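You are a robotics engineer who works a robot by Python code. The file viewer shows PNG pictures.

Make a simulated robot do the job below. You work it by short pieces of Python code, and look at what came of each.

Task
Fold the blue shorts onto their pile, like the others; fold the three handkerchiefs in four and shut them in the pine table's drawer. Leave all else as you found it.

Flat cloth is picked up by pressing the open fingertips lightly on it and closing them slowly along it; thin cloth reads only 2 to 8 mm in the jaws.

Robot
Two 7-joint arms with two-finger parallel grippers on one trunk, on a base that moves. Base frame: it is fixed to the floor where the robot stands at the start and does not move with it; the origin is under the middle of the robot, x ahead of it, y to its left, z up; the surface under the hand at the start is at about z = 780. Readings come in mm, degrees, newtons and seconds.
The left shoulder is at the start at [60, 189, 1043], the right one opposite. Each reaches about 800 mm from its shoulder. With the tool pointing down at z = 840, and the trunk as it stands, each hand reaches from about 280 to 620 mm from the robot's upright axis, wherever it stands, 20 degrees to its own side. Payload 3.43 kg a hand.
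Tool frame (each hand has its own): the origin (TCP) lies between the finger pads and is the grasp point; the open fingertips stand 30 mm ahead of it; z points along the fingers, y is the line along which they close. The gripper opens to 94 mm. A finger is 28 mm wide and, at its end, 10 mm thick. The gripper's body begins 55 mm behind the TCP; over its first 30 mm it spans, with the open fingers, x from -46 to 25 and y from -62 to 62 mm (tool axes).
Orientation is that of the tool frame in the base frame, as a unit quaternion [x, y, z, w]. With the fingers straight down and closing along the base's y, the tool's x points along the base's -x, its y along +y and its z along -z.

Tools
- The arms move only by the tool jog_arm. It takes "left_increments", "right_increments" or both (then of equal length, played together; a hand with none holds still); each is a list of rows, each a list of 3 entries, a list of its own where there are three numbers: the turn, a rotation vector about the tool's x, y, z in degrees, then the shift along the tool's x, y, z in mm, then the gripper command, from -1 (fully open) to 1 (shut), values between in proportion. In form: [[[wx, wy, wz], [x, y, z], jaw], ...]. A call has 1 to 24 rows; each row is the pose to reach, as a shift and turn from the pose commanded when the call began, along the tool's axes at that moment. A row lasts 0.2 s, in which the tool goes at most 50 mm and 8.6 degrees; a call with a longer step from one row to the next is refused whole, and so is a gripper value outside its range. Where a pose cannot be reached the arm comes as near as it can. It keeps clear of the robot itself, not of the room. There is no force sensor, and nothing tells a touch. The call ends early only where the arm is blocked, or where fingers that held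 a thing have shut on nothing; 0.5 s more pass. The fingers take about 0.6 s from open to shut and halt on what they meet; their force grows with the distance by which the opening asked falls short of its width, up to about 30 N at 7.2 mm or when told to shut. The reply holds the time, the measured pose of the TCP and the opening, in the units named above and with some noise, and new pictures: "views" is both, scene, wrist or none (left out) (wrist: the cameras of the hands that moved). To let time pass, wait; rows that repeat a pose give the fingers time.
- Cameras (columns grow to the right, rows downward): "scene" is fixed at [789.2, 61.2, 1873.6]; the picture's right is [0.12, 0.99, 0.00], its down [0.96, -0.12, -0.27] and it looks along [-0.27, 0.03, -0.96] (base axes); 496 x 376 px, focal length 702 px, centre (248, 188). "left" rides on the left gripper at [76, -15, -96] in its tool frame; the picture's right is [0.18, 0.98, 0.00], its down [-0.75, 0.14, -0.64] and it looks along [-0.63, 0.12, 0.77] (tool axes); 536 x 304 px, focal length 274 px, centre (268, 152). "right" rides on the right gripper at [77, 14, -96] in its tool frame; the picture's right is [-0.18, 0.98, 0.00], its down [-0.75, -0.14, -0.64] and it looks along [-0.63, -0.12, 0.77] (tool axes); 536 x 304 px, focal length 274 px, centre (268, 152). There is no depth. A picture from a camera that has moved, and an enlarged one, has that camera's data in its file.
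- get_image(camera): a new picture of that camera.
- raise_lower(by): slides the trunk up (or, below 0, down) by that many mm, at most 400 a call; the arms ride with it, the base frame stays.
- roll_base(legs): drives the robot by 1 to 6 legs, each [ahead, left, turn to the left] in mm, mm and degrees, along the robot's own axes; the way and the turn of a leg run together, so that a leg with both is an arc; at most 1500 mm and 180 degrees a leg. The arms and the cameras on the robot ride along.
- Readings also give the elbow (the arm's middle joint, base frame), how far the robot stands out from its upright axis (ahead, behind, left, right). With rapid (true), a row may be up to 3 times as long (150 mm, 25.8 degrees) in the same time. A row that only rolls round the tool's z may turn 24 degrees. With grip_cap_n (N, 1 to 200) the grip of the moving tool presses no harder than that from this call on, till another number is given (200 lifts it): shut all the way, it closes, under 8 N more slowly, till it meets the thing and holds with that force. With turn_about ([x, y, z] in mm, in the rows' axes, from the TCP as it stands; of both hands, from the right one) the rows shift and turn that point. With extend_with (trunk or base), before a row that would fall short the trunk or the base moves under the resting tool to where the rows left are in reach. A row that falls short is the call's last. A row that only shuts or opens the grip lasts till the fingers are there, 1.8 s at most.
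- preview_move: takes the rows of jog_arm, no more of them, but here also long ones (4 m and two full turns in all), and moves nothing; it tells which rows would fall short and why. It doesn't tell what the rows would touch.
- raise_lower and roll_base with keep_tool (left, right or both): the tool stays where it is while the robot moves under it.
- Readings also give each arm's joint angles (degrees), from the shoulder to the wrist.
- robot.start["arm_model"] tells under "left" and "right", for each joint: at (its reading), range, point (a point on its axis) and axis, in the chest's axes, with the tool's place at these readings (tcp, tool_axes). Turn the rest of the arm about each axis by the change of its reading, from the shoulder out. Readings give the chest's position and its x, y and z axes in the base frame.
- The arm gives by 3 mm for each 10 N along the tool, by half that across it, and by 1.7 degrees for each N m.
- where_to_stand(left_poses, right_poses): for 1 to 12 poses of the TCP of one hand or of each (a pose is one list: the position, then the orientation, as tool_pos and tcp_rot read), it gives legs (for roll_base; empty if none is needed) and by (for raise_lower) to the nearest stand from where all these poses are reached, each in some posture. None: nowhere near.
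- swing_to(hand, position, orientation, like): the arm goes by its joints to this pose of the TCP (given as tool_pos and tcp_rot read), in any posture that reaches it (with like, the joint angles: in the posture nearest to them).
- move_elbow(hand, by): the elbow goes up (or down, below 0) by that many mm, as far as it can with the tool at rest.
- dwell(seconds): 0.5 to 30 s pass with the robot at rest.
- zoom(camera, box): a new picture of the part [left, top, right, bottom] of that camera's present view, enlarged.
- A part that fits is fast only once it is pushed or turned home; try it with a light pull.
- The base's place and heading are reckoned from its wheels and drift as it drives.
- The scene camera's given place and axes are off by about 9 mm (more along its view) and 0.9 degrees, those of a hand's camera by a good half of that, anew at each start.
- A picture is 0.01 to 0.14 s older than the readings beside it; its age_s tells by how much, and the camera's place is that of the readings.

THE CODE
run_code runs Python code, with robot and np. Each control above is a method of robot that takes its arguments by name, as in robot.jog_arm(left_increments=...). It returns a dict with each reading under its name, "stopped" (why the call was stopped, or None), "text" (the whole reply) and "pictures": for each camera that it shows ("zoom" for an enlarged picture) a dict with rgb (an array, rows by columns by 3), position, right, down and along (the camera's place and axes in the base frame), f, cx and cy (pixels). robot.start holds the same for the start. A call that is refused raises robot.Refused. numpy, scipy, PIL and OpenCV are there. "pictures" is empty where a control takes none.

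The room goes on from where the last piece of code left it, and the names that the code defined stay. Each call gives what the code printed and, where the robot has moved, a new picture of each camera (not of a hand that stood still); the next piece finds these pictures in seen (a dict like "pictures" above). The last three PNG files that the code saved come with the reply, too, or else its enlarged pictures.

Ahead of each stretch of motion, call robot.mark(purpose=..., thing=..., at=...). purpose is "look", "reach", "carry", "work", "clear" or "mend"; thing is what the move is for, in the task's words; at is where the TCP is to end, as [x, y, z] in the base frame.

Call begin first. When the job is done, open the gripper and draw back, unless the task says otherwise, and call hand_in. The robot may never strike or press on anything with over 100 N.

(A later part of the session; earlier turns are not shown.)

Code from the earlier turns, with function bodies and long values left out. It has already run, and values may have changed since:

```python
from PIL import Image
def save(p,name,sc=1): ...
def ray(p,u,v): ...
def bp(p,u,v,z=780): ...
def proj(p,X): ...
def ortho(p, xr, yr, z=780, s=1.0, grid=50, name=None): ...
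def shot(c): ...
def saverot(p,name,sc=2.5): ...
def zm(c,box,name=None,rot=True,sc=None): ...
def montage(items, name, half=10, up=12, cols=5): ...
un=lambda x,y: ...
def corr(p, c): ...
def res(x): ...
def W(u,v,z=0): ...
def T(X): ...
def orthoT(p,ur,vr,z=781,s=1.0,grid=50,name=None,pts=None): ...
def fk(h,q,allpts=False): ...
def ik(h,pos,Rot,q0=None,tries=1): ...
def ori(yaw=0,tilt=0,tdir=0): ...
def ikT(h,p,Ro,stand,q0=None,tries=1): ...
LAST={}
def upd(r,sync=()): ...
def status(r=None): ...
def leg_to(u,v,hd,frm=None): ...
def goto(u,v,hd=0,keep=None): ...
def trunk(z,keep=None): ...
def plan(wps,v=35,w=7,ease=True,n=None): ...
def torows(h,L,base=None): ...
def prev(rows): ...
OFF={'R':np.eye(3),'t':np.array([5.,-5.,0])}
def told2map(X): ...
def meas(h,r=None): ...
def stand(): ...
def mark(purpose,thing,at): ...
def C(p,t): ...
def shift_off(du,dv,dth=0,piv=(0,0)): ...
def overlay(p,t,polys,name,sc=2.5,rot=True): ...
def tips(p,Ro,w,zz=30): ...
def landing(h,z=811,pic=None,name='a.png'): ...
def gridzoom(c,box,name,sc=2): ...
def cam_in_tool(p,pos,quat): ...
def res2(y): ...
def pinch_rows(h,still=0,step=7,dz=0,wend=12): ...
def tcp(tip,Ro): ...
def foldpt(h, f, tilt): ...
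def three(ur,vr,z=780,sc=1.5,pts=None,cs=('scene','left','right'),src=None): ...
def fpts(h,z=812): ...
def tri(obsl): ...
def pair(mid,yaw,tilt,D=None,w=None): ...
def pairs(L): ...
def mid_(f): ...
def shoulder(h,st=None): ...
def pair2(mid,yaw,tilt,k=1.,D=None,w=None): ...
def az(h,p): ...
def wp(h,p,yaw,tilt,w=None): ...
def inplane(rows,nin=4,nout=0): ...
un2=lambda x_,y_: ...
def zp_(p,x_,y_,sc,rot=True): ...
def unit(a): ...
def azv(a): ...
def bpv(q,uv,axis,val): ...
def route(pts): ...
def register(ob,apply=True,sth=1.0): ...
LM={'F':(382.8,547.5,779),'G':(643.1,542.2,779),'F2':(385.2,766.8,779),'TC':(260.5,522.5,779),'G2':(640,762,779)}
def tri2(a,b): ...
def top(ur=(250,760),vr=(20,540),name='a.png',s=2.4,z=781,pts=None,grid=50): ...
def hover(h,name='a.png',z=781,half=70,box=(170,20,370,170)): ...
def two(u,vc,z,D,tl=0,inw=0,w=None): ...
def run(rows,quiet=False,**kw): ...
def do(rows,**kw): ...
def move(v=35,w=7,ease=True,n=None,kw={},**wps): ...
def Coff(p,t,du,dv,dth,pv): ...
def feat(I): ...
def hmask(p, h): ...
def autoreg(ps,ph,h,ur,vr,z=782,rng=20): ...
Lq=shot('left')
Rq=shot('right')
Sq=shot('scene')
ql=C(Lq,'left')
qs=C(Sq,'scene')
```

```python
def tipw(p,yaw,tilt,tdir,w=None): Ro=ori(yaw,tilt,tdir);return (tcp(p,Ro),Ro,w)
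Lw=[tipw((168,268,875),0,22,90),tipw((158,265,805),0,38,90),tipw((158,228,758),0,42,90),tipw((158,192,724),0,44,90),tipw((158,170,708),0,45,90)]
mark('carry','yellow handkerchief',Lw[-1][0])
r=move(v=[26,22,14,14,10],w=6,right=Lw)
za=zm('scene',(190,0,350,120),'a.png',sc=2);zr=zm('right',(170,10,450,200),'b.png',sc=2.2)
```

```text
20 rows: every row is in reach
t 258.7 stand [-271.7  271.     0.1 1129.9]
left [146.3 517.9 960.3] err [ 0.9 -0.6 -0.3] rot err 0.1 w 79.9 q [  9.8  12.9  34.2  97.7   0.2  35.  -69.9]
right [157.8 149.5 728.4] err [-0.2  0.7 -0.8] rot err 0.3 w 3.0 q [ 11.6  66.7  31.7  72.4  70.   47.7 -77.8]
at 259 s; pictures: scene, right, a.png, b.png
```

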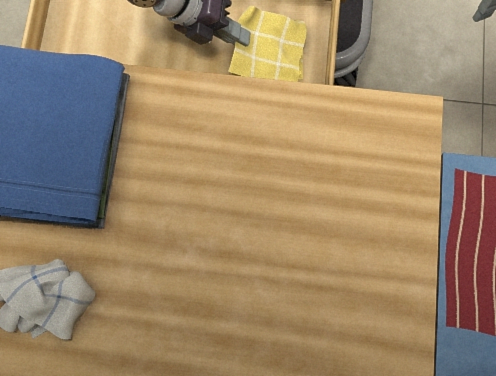

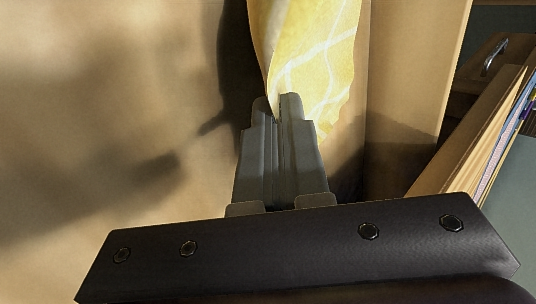

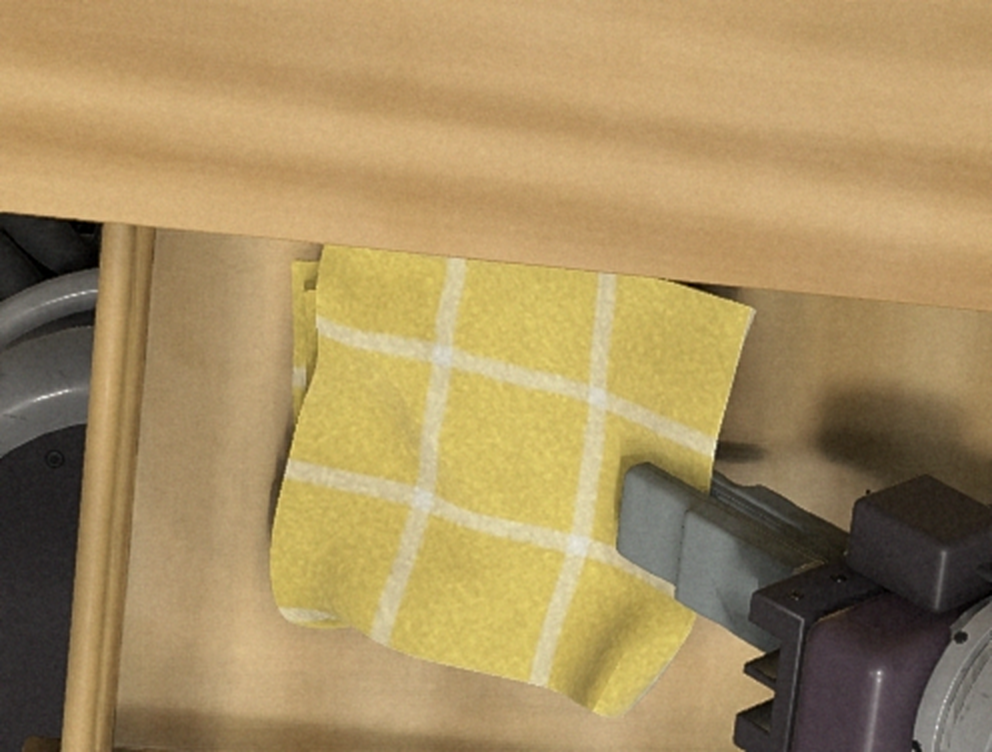

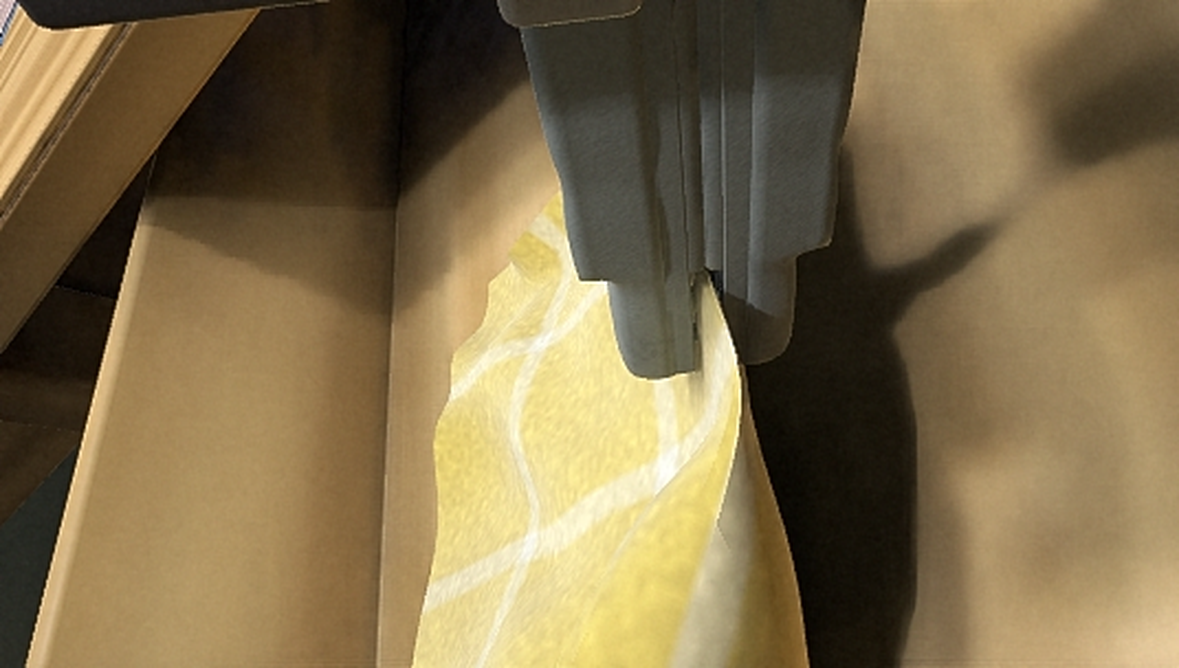

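```python
qr=C(zr,'right')
for a in[(397,220),(390,400),(378,650)]:print(bpv(qr,zp_(zr,*a,2.2),1,324))
print('top',bpv(qr,zp_(zr,95,430,2.2),1,324))
orthoT(C(za,'scene'),(50,260),(80,350),z=690,s=4,name='a.png',grid=25)
```

```text
[282.9 324.  675.9]
[217.7 324.  675.1]
[150.  324.  674.9]
top [194.8 324.  747.3]
at 259 s; pictures: a.png
```

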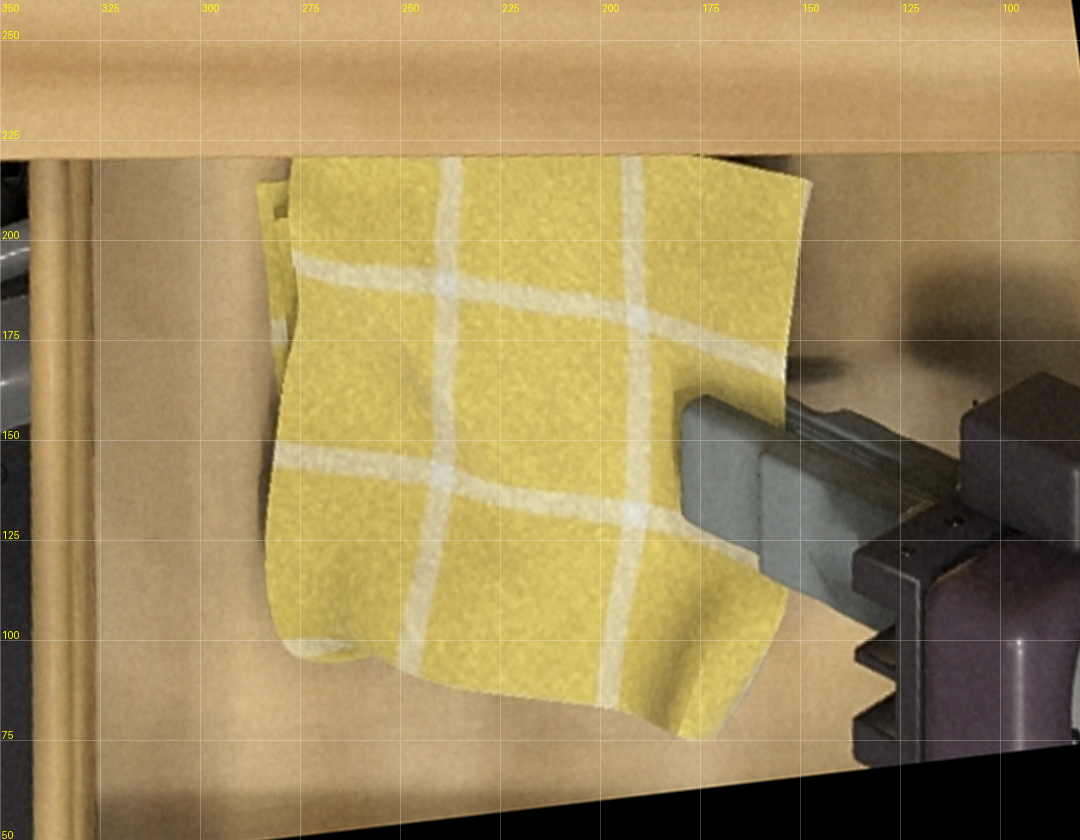

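```python
a=tipw((158,191,699),0,45,90)
mark('carry','yellow handkerchief',a[0]);r=move(v=8,right=[a])
mark('clear','yellow handkerchief',(170,60,930))
p,Ro,_=a
r=move(v=[10,12,30,35],right=[(p,Ro,26),(p+[0,-40,10],Ro,30),(p+[0,-75,90],ori(0,25,90),50),((170,100,930),ori(0),60)])
za=zm('scene',(190,0,350,120),'a.png',sc=2)
```

```text
5 rows: every row is in reach
t 260.0 stand [-271.7  271.     0.1 1129.9]
left [146.4 518.  960.3] err [ 1.  -0.5 -0.3] rot err 0.1 w 79.9 q [  9.8  12.9  34.2  97.7   0.2  35.  -69.9]
right [158.2 170.9 719.1] err [ 0.2  1.1 -1.1] rot err 0.3 w 3.0 q [  8.4  68.   32.4  71.   73.4  47.1 -78.3]
13 rows: every row is in reach
t 263.5 stand [-271.7  271.     0.1 1129.8]
left [146.3 518.2 960.2] err [ 1.  -0.3 -0.4] rot err 0.2 w 79.9 q [  9.7  13.   34.2  97.6   0.2  35.  -69.9]
right [170.5 100.  929. ] err [ 0.5  0.  -1. ] rot err 0.5 w 58.8 q [ -2.8  32.1  11.8 107.2   0.9  28.9   2.2]
at 264 s; pictures: scene, right, a.png
```

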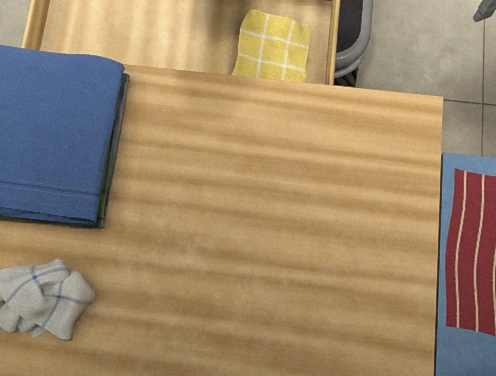

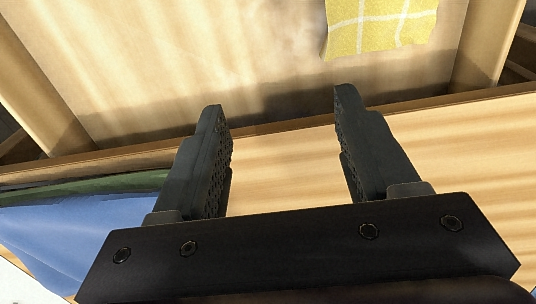

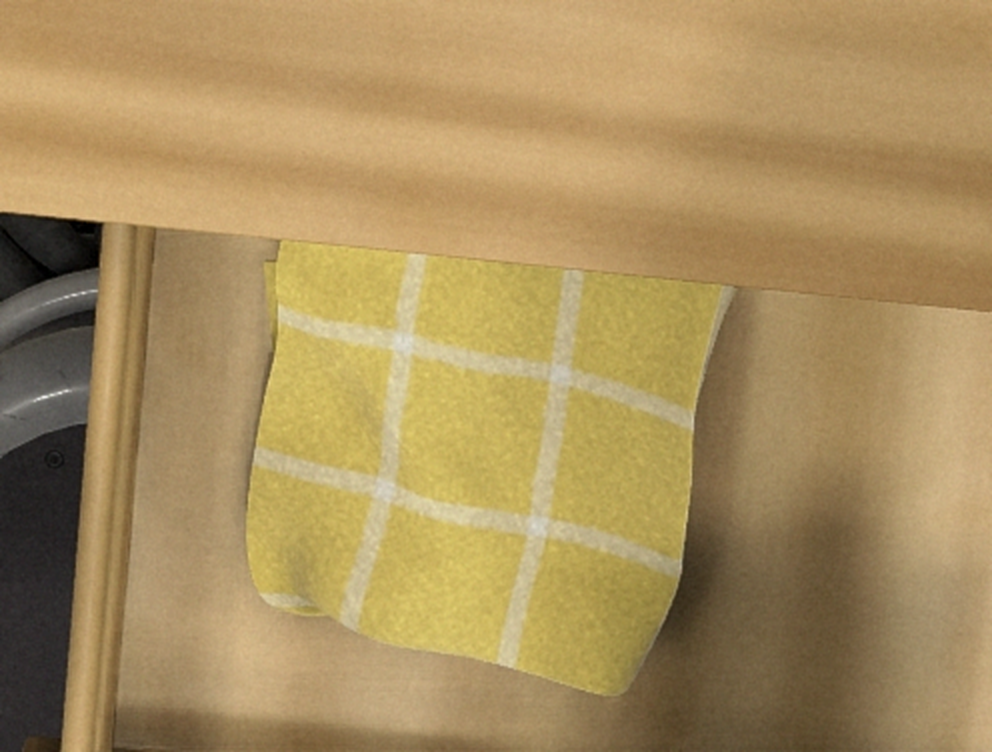

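```python
st=stand()
mark('reach','green handkerchief',(690,-640,1080))
r=move(left=[((st[0]+350,st[1]+120,945),ori(0),60)],right=[((st[0]+350,st[1]-170,945),ori(0),60)])
r=trunk(1280)
def goto(u,v,hd=0,keep=None):
    kw={'keep_tool':keep} if keep else {}
    l=leg_to(u,v,hd);d=np.hypot(l[0],l[1])
    if d>400 and not keep:l=[l[0]*.965,l[1]*.965,l[2]]
    r=robot.roll_base(legs=[l],**kw);upd(r,('left','right'));status(r);return r
r=goto(-40,-712,0)
if abs(stand()[1]+720)<30: r=goto(320,-722,0)
```

```text
11 rows: every row is in reach
t 266.2 stand [-271.7  271.     0.1 1130.2]
left [ 79.  390.7 945.2] err [ 0.7 -0.2  0.2] rot err 0.4 w 61.0 q [-13.    4.4  39.4 110.2  -0.1  26.2  13.2]
right [ 78.5 101.2 944.5] err [ 0.2  0.2 -0.5] rot err 0.3 w 58.8 q [ -4.4  17.3  17.1 125.9  -0.1  19.8   4.6]
t 268.5 stand [-271.7  271.     0.1 1279.9]
left [  79.1  390.6 1094.1] err [0. 0. 0.] rot err 0.0 w 61.0 q [-13.    4.1  40.2 109.7   0.   26.2  13. ]
right [  78.6  101.1 1094.2] err [0. 0. 0.] rot err 0.0 w 58.8 q [ -4.3  19.6  13.2 128.2  -0.1  19.1   4.5]
t 274.0 stand [ -37.  -699.9    0.7 1280. ]
left [ 311.7 -573.9 1094.6] err [0. 0. 0.] rot err 0.0 w 61.0 q [-13.    4.1  40.2 109.6   0.   26.3  13. ]
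right [ 315.  -863.2 1093.7] err [0. 0. 0.] rot err 0.0 w 58.8 q [ -4.4  19.7  13.3 128.1  -0.1  19.1   4.6]
t 276.9 stand [ 338.8 -720.3    0.6 1279.9]
left [ 686.9 -595.6 1094.2] err [0. 0. 0.] rot err 0.0 w 61.0 q [-13.    4.1  40.2 109.6   0.   26.3  13. ]
right [ 691.3 -884.5 1093.2] err [0. 0. 0.] rot err 0.0 w 58.8 q [ -4.4  19.8  13.2 128.   -0.1  19.2   4.6]
at 277 s; pictures: scene, right, left
```

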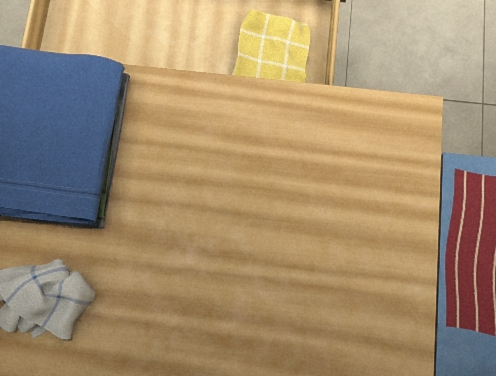

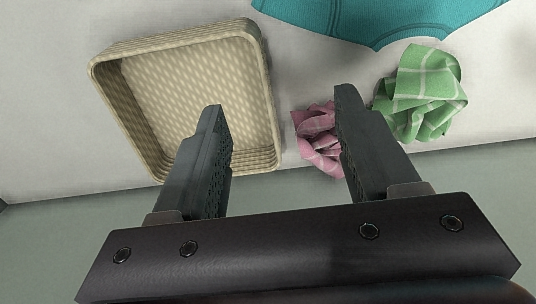

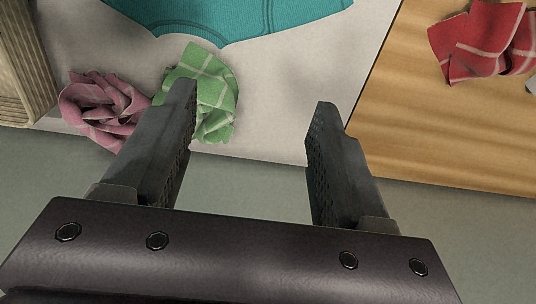

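```python
print(status())
print(LM, OFF)
```

```text
t 276.9 stand [ 338.8 -720.3    0.6 1279.9]
left [ 686.9 -595.6 1094.2] err [0. 0. 0.] rot err 0.0 w 61.0 q [-13.    4.1  40.2 109.6   0.   26.3  13. ]
right [ 691.3 -884.5 1093.2] err [0. 0. 0.] rot err 0.0 w 58.8 q [ -4.4  19.8  13.2 128.   -0.1  19.2   4.6]
None
{'F': (382.8, 547.5, 779), 'G': (643.1, 542.2, 779), 'F2': (385.2, 766.8, 779), 'TC': (260.5, 522.5, 779), 'G2': (640, 762, 779)} {'R': array([[ 1.,  0.,  0.],
       [-0.,  1.,  0.],
       [ 0.,  0.,  1.]]), 't': array([  9.3, -12. ,   0. ])}
at 277 s; pictures: none, as the robot has not moved
```

```python
pL=shot('left');pR=shot('right');pS=shot('scene')
saverot(pL,'a.png');saverot(pR,'b.png')
Image.fromarray(np.asarray(pS['rgb']).astype('uint8')).resize((992,752),Image.LANCZOS).save('c.png')
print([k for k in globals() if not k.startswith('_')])
```

```text
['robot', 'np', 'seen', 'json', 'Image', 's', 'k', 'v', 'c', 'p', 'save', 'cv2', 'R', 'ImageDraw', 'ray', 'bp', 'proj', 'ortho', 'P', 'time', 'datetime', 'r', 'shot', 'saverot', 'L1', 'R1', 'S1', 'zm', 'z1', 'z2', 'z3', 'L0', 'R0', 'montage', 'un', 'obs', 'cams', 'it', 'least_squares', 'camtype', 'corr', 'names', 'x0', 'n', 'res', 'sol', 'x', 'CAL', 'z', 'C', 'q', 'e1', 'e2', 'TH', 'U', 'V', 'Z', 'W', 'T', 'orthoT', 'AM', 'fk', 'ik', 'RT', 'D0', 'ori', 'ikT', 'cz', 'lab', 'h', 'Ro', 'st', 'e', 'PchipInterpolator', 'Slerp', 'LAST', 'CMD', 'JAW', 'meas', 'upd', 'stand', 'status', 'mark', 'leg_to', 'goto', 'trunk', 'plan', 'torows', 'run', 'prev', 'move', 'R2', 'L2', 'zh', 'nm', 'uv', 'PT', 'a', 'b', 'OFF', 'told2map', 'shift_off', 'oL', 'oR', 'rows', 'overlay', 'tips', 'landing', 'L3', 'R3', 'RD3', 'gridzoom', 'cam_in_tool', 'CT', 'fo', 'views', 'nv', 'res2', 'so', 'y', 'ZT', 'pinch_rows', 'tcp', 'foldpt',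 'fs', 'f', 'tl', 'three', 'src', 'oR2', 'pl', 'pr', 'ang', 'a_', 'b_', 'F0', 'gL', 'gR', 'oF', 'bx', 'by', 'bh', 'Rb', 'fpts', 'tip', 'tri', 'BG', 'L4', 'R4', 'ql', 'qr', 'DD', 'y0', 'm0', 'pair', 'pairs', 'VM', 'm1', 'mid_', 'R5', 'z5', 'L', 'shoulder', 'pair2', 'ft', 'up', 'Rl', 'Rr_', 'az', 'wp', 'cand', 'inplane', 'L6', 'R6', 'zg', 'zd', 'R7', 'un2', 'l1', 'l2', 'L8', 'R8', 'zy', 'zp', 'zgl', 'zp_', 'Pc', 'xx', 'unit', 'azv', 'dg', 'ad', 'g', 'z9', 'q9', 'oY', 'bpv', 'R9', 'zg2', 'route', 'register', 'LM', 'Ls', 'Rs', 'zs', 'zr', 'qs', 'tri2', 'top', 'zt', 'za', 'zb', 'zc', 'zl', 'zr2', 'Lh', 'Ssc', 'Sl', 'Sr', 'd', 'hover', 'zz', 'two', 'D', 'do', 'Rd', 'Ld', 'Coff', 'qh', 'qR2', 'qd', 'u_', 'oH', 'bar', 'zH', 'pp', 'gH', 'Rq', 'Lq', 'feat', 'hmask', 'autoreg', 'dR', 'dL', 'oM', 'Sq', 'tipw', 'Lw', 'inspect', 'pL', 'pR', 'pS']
at 277 s; pictures: a.png, b.png, c.png
```

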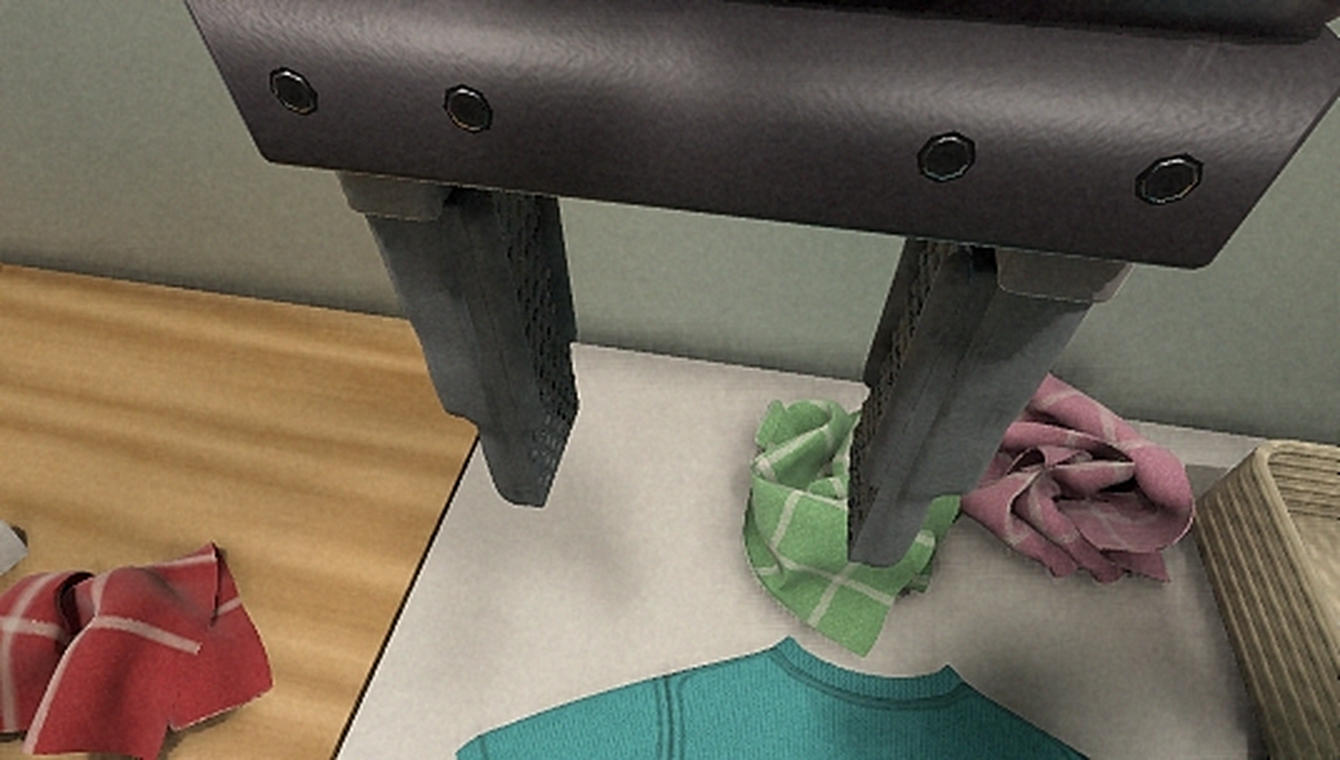

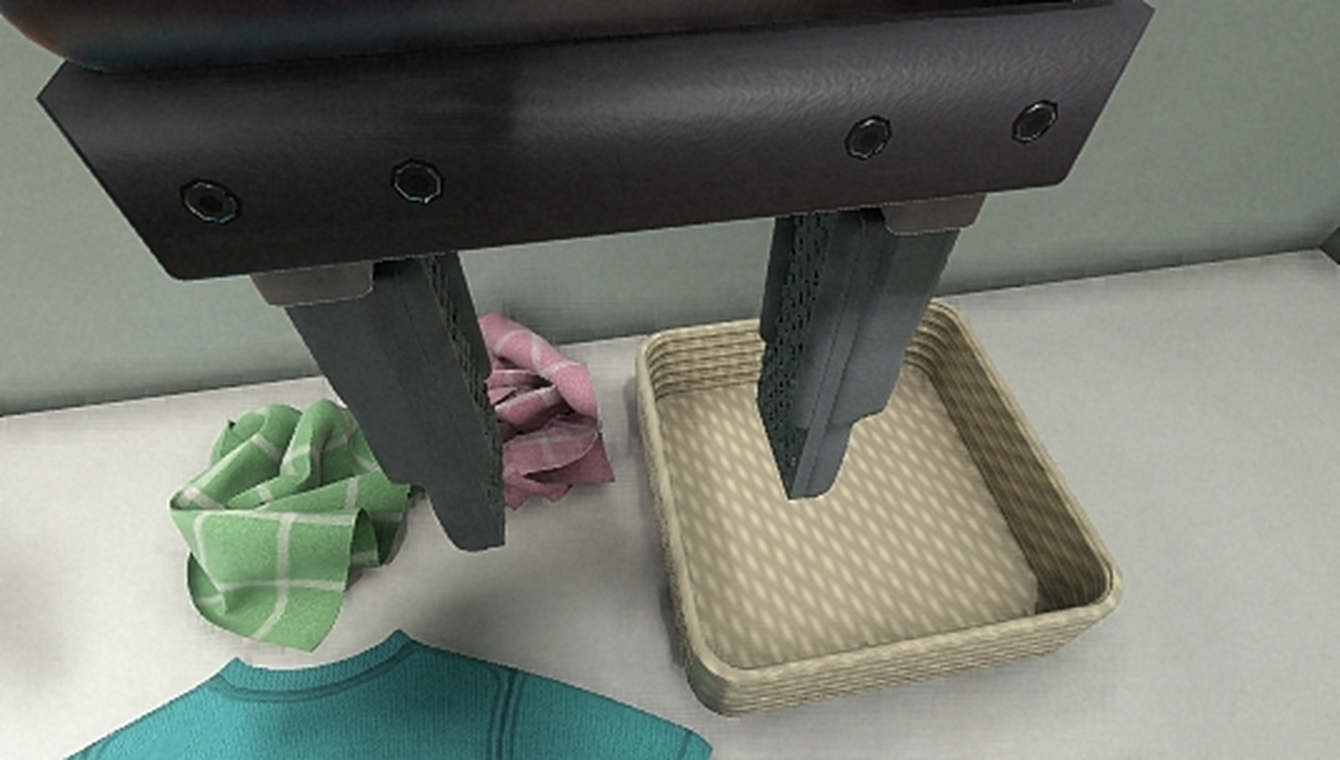

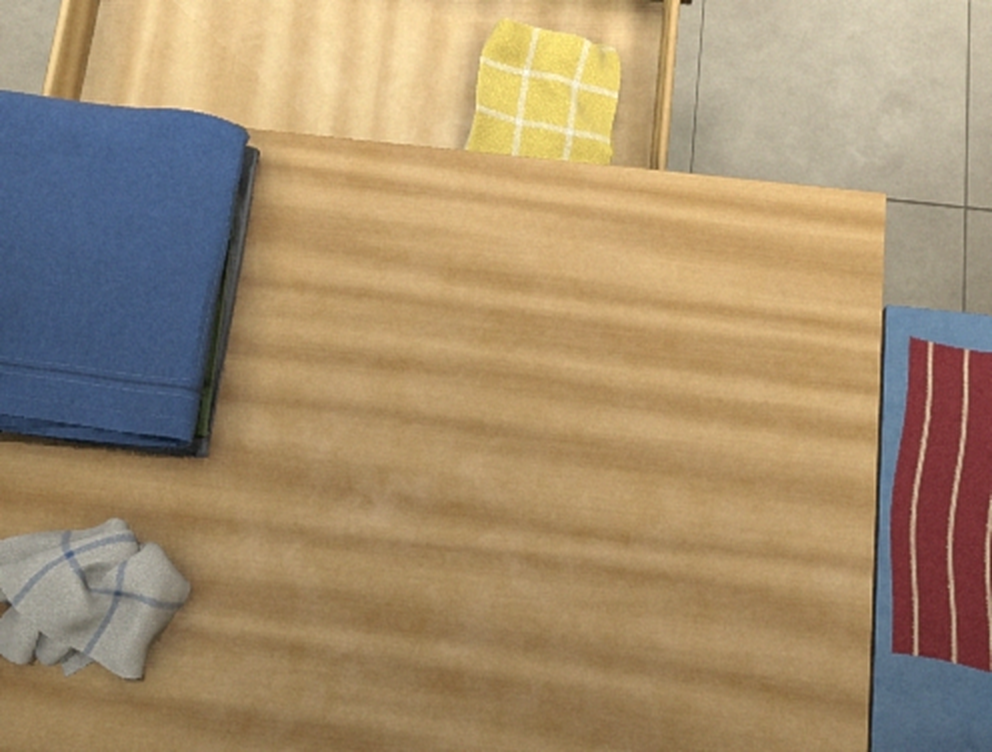

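```python
def boxof(x0,y0,x1,y1):
    a=un(x1,y1);b=un(x0,y0);return [int(a[0]),int(a[1]),int(b[0]),int(b[1])]
zgl=zm('left',boxof(690,440,1040,720),'a.png',sc=2.5)
zgr=zm('right',boxof(130,430,480,710),'b.png',sc=2.5)
print(zgl['rgb'].shape,zgr['rgb'].shape)
print(tri([(C(pL,'left'),un(866,657)),(C(pR,'right'),un(313,652))]))
print(tri([(C(pL,'left'),un(790,636)),(C(pR,'right'),un(236,657))]))
print(tri([(C(pL,'left'),un(948,664)),(C(pR,'right'),un(398,628))]))
print(tri([(C(pL,'left'),un(1169,581)),(C(pR,'right'),un(613,481))]))
print(T(bp(C(pL,'left'),*un(573,342),780)))
```

```text
(304, 536, 3) (304, 536, 3)
(array([ 769.7, -691.3,  775.6]), [array([-0.1,  0.9]), array([-0. , -0.9])])
(array([ 774.1, -646.2,  773.9]), [array([-0.1,  1.1]), array([ 0. , -1.2])])
(array([ 776.5, -739.2,  774.2]), [array([-0.1,  1.2]), array([-0. , -1.2])])
(array([ 856.1, -878.8,  777.6]), [array([-0. ,  0.8]), array([-0.1, -0.7])])
[ 976.8 -448.2  780. ]
at 277 s; pictures: a.png, b.png
```

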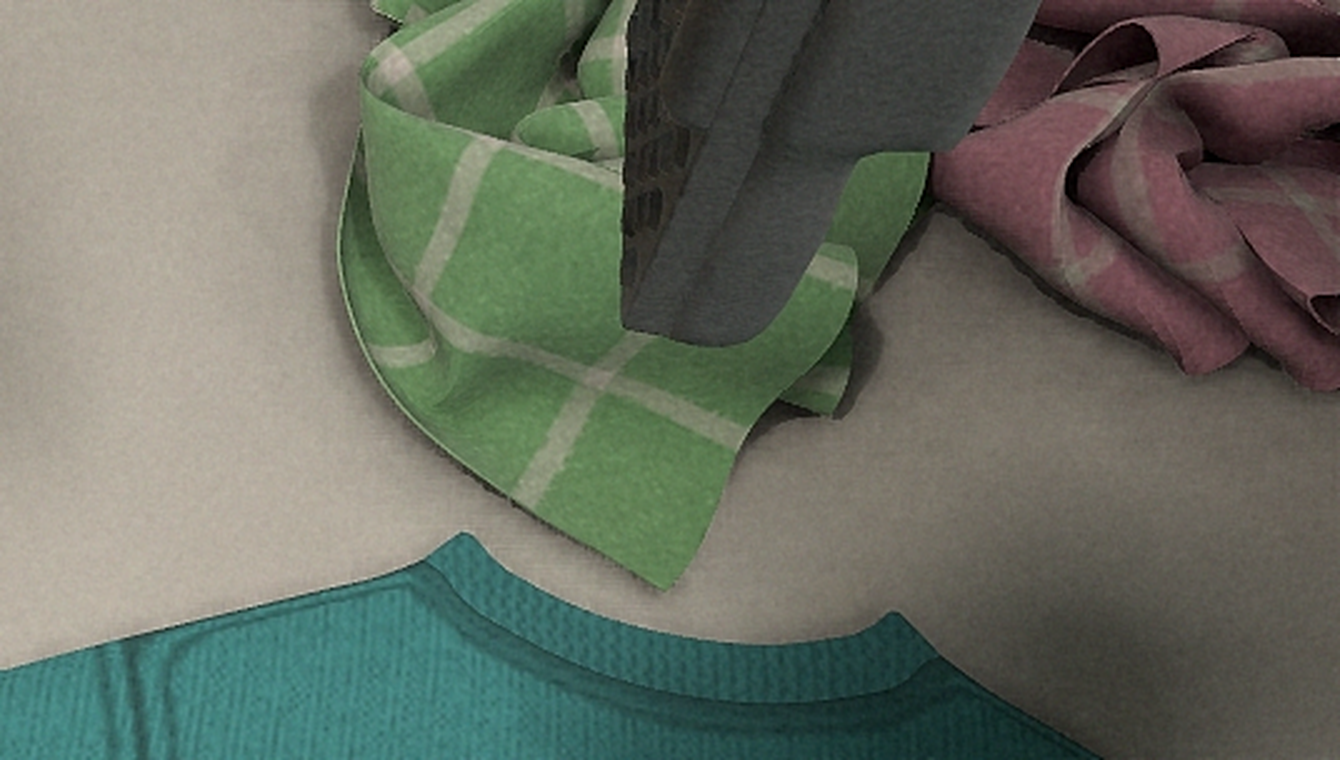

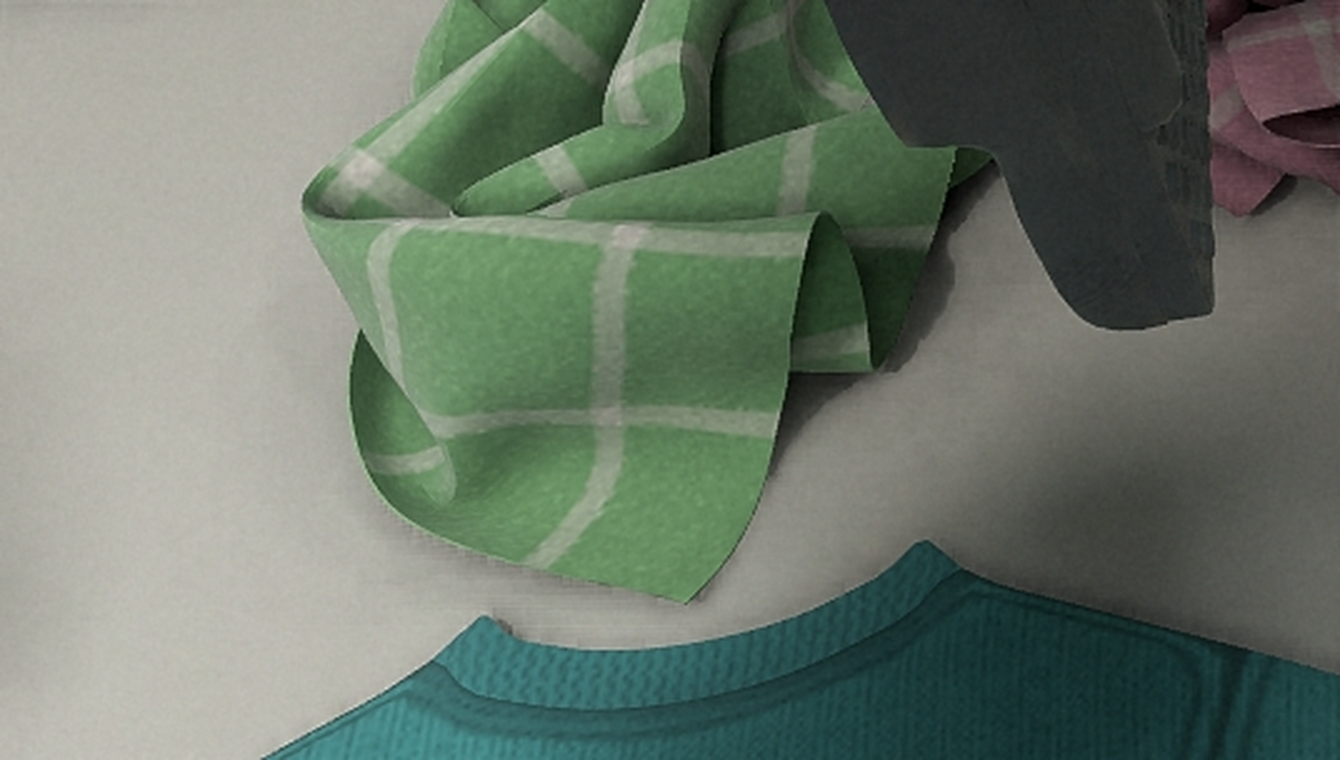

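```python
for nm,a,b in [('collarL',(464,532),(485,615)),('collarR',(894,611),(924,540))]:
    print(nm,T(bp(C(zgl,'left'),*zp_(zgl,*a,2.5),782)),T(bp(C(zgr,'right'),*zp_(zgr,*b,2.5),782)))
shift_off(-21,0)
for nm,a,b in [('corner',(666,591),(687,603)),('x11',(598,376),(612,415)),('eL',(520,500),(540,563)),('eR',(742,438),(779,425)),('collarL',(464,532),(485,615)),('collarR',(894,611),(924,540)),('ridgeR',(857,275),(810,240)),('ridgeL',(485,145),(395,232))]:
    print(nm,tri([(C(zgl,'left'),zp_(zgl,*a,2.5)),(C(zgr,'right'),zp_(zgr,*b,2.5))]))
I1=orthoT(C(zgl,'left'),(710,870),(-770,-610),z=782,s=4,grid=20);I2=orthoT(C(zgr,'right'),(710,870),(-770,-610),z=782,s=4,grid=20)
I=Image.new('RGB',(1280,640));I.paste(I1,(0,0));I.paste(I2,(640,0));I.save('a.png')
status()
```

```text
collarL [ 769.1 -644.9  782. ] [ 772.9 -650.7  782. ]
collarR [ 770.8 -736.2  782. ] [ 774.5 -741.9  782. ]
corner (array([ 748.6, -690. ,  775. ]), [array([-0.3,  3.1]), array([-0. , -3.1])])
x11 (array([ 790.2, -671.5,  785.8]), [array([-0.3,  2.6]), array([-0.1, -2.7])])
eL (array([ 762.1, -657.2,  776. ]), [array([-0.4,  3.2]), array([ 0. , -3.3])])
eR (array([ 785.6, -705.7,  778. ]), [array([-0.2,  2.6]), array([-0.1, -2.6])])
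collarL (array([ 753.7, -645.9,  772.5]), [array([-0.4,  3.3]), array([ 0.1, -3.4])])
collarR (array([ 755.2, -739.2,  773.2]), [array([-0.2,  3.3]), array([-0.1, -3.2])])
ridgeR (array([ 811.5, -722. ,  814.4]), [array([-0.3,  2.7]), array([-0.2, -2.6])])
ridgeL (array([ 821. , -637.3,  825.6]), [array([-0.4,  2.6]), array([-0.2, -2.8])])
t 276.9 stand [ 317.8 -720.3    0.6 1279.9]
left [ 665.9 -595.6 1094.2] err [0. 0. 0.] rot err 0.0 w 61.0 q [-13.    4.1  40.2 109.6   0.   26.3  13. ]
right [ 670.3 -884.5 1093.2] err [0. 0. 0.] rot err 0.0 w 58.8 q [ -4.4  19.8  13.2 128.   -0.1  19.2   4.6]
at 277 s; pictures: a.png
```

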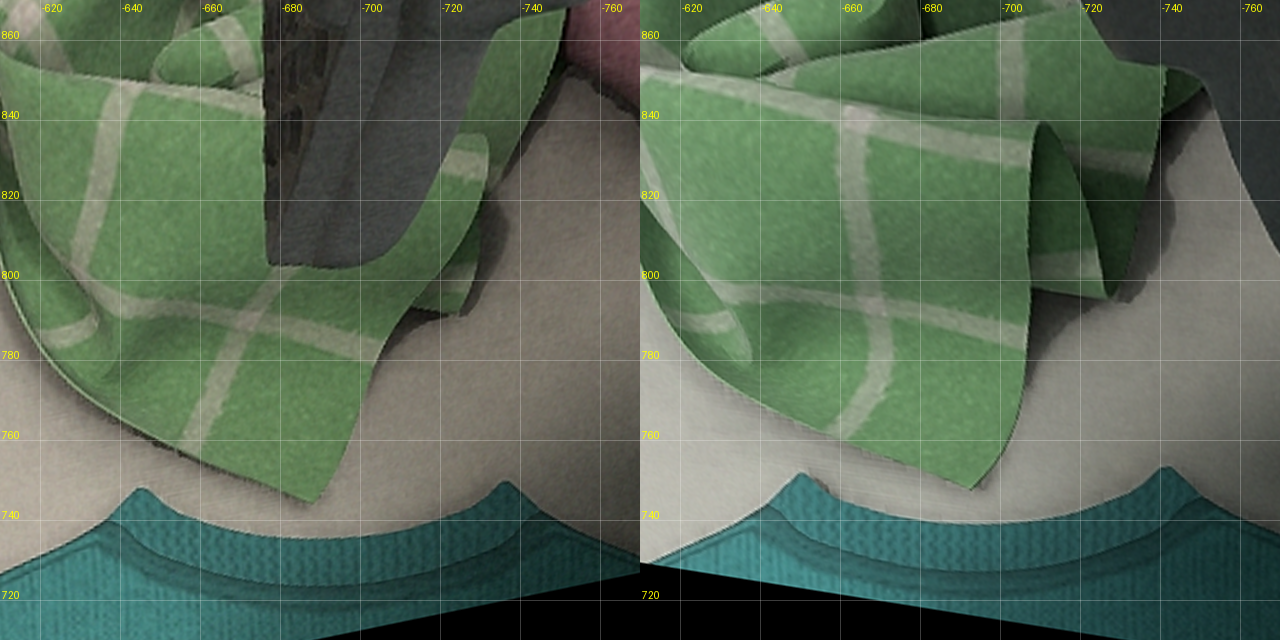

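```python
print([j['range'] for j in robot.start['arm_model']['left']['joints']] if 'joints' in robot.start['arm_model']['left'] else robot.start['arm_model']['left'])
oG=ori(-68);gG=np.array([767.3,-680,808])
mark('reach','green handkerchief',gG)
move(v=40,w=12,left=[((750,-655,960),ori(-50),40),((767.3,-680,850),oG,28)])
zz=hover('left')
```

```text
{'at': [12.85, 23.68, -7.75, 109.19, -0.27, 55.18, -12.35], 'range': [[-129.0, 129.0], [-18.0, 155.0], [-26.0, 95.0], [2.0, 147.0], [-164.0, 164.0], [-115.0, 55.0], [-172.0, 172.0]], 'point': [[58.8, 188.3, -99.4], [58.7, 188.2, 0.6], [120.6, 202.3, 146.1], [195.4, 219.3, 289.3], [283.9, 239.5, 268.0], [430.8, 273.0, 162.4], [430.4, 273.2, 92.4]], 'axis': [[-0.0013, -0.0006, 1.0], [-0.2223, 0.975, 0.0003], [-0.2223, 0.975, 0.0003], [-0.2223, 0.975, 0.0003], [-0.7983, -0.1822, 0.5741], [-0.2197, 0.9756, 0.0042], [0.0046, -0.0033, 1.0]], 'slides': [False, False, False, False, False, False, False], 'tcp': [429.8, 273.7, -42.6], 'tool_axes': [[-1.0, -0.0059, 0.0046], [-0.0059, 1.0, 0.0033], [-0.0046, 0.0033, -1.0]]}
12 rows: every row is in reach
t 280.3 stand [ 317.7 -720.3    0.6 1279.9]
left [ 766.2 -678.8  849.8] err [-1.1  1.2 -0.2] rot err 0.3 w 28.1 q [-21.3  61.9  36.   62.1  -0.2  19.9 -47.2]
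right [ 668.7 -884.6 1093.6] err [-1.5 -0.1  0.4] rot err 0.1 w 58.8 q [ -4.4  19.6  13.3 128.3  -0.1  19.    4.6]
at 280 s; pictures: scene, left, a.png
```

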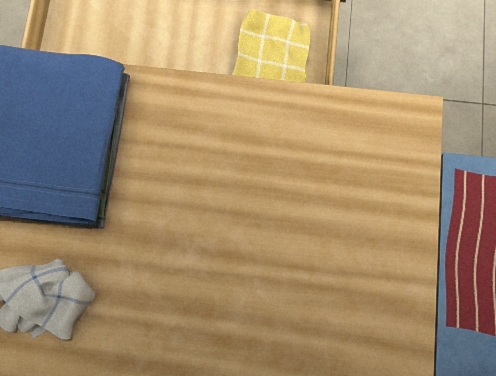

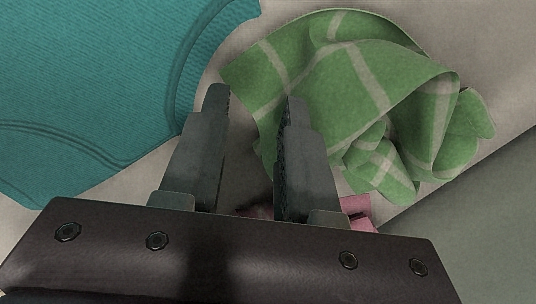

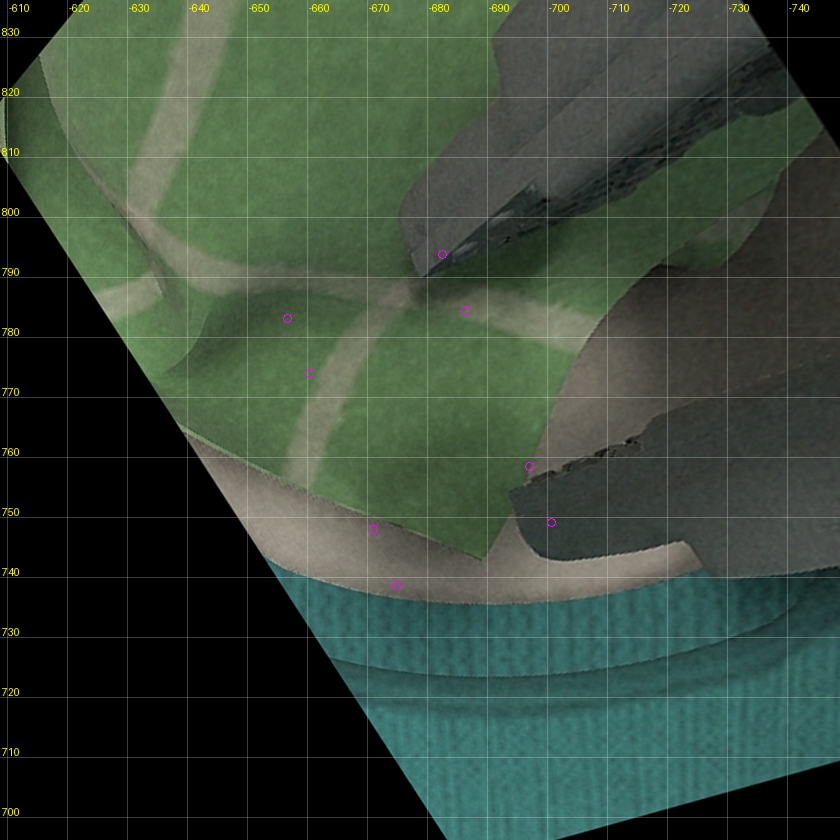

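```python
move(v=15,left=[((768.3,-680.3,808.3),oG,28)])
run({'left':pinch_rows('left',still=0)})
zz=zm('left',(170,20,370,170),'a.png',sc=2)
```

```text
5 rows: every row is in reach
t 281.7 stand [ 317.7 -720.3    0.6 1280.1]
left [ 767.  -679.2  811.2] err [-1.3  1.1  2.9] rot err 0.4 w 27.8 q [-21.4  70.5  34.   55.9  -0.5  19.5 -46.8]
right [ 668.2 -884.5 1093.9] err [-2.  -0.   0.7] rot err 0.1 w 58.8 q [ -4.4  19.6  13.3 128.2  -0.1  19.    4.6]
t 288.4 stand [ 317.7 -720.3    0.6 1280. ]
left [ 767.8 -679.2  811.1] err [-0.5  1.1  2.8] rot err 0.3 w 2.2 q [-21.3  70.4  34.1  56.   -0.6  19.2 -46.9]
right [ 668.7 -884.7 1093.9] err [-1.6 -0.2  0.7] rot err 0.1 w 58.8 q [ -4.4  19.6  13.3 128.2  -0.1  19.1   4.6]
at 288 s; pictures: scene, left, a.png
```

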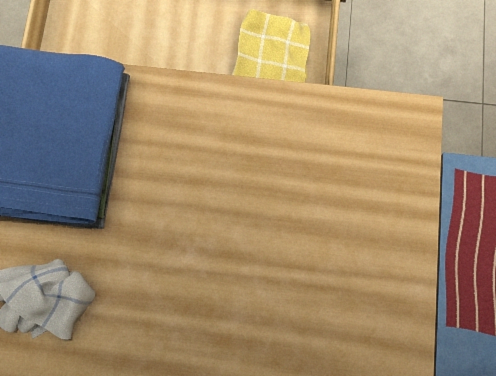

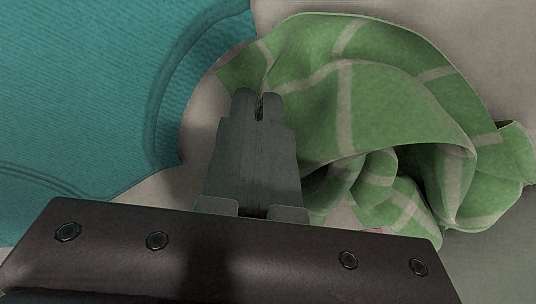

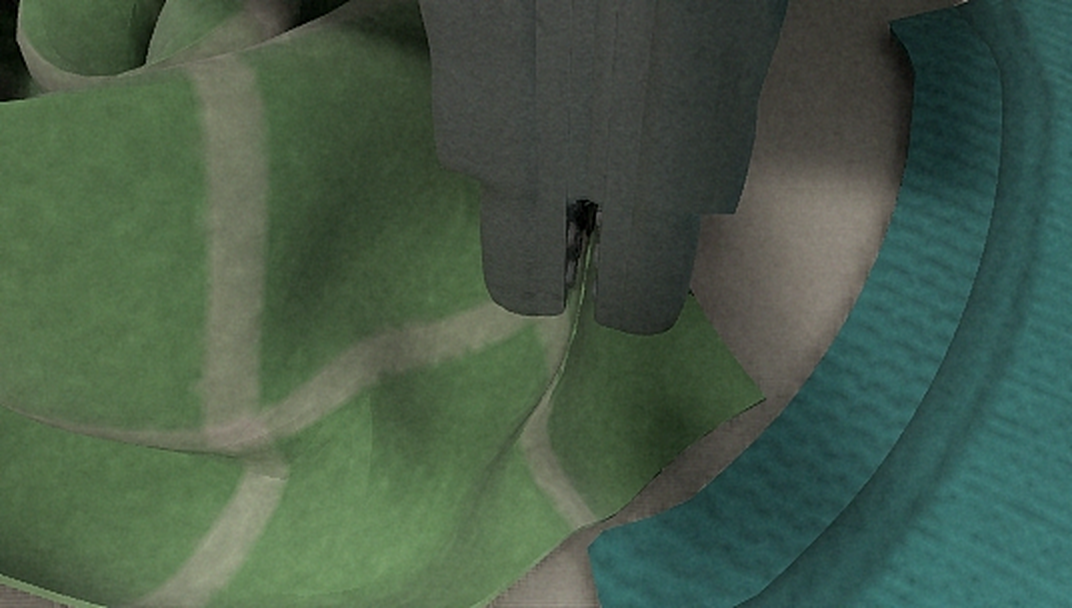

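```python
mark('carry','green handkerchief',(740,-640,1230))
move(v=[25,35,40],w=7,left=[((775,-678,860),oG,0),((800,-665,1050),ori(-80),0),((760,-640,1225),ori(-100),0)])
pR=shot('right');pL=shot('left');saverot(pR,'a.png',2);saverot(pL,'b.png',2)
```

```text
14 rows: every row is in reach
t 291.7 stand [ 317.7 -720.3    0.6 1283. ]
left [ 757.9 -638.1 1225.3] err [-2.1  1.9  0.3] rot err 0.3 w 1.9 q [-16.3  14.2  17.5  92.4  -0.1  55.5 -84.6]
right [ 668.7 -884.5 1093.8] err [-1.5 -0.   0.6] rot err 0.0 w 58.8 q [ -4.4  17.2  18.6 125.1  -0.1  19.3   4.6]
at 292 s; pictures: scene, left, a.png, b.png
```

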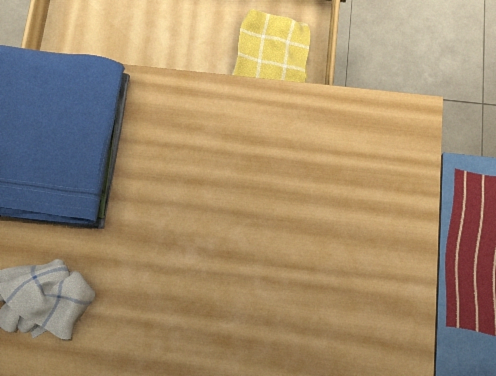

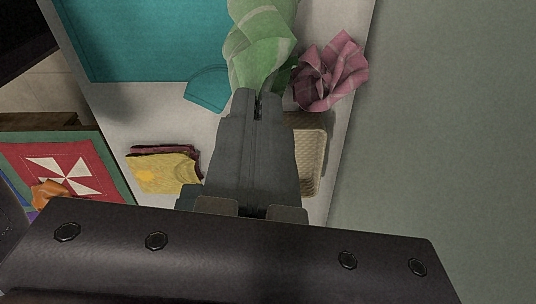

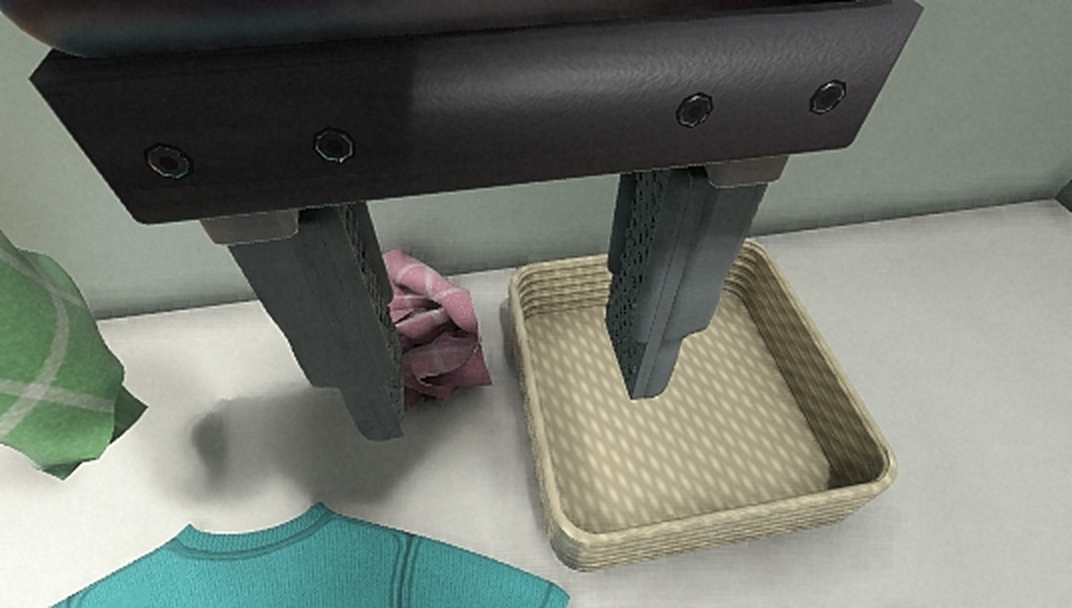

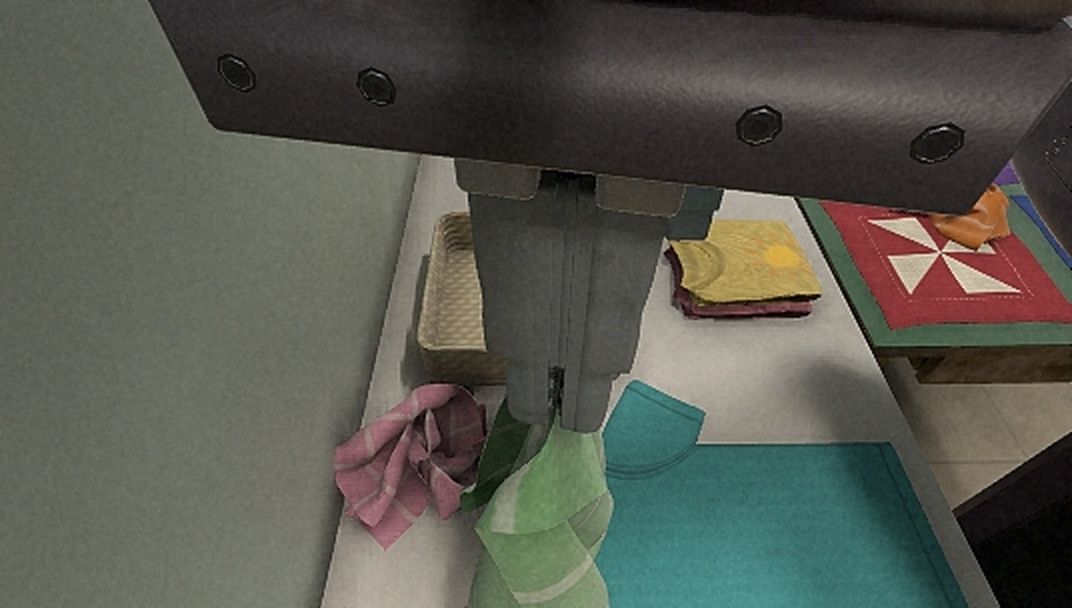

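```python
q=C(pR,'right')
for uv in [(66,479),(148,406)]:
    a=(536-uv[0]/2,304-uv[1]/2)
    print([bpv(q,a,1,v_) for v_ in(-620,-640,-660,-690)])
print(LAST['text'][:1500] if 'text' in LAST else LAST.keys())
# keep a good picture of pink for later
zpk=zm('left',(300,15,385,125),'a.png',sc=2)
```

```text
[array([ 756.5, -620. ,  870.5]), array([ 743.5, -640. ,  895.6]), array([ 730.6, -660. ,  920.8]), array([ 711.1, -690. ,  958.5])]
[array([ 833.5, -620. ,  819.6]), array([ 814.6, -640. ,  848.7]), array([ 795.6, -660. ,  877.8]), array([ 767.2, -690. ,  921.5])]
t: 291.7
left_tool_pos: [625.3, -770.3, 1225.3]
left_tcp_rot: [0.828, 0.561, 0.002, 0.001]
left_grip_width: 1.9
left_joint angles: [-16.3, 14.2, 17.5, 92.4, -0.1, 55.5, -84.6]
left_elbow: [406.0, -657.9, 1554.1]
right_tool_pos: [487.6, -993.2, 1093.8]
right_tcp_rot: [0.096, 0.995, 0.0, -0.003]
right_grip_width: 58.8
right_joint angles: [-4.4, 17.2, 18.6, 125.1, -0.1, 19.3, 4.6]
right_elbow: [366.2, -979.1, 1543.9]
left joints allow a turn about the tool's z of: [80.0, -250.0]
trunk travel left (down, up): [-852.0, 138.0]
robot x, y, heading: [177.6, -760.7, -11.2]
stands out: [490.0, 250.0, 270.0, 260.0]
chest position: [177.7, -764.0, 1283.0]
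chest axes: [[0.982, -0.1889, -0.0014], [0.1889, 0.982, 0.0003], [0.0013, -0.0006, 1.0]]
at 295 s; pictures: a.png
```

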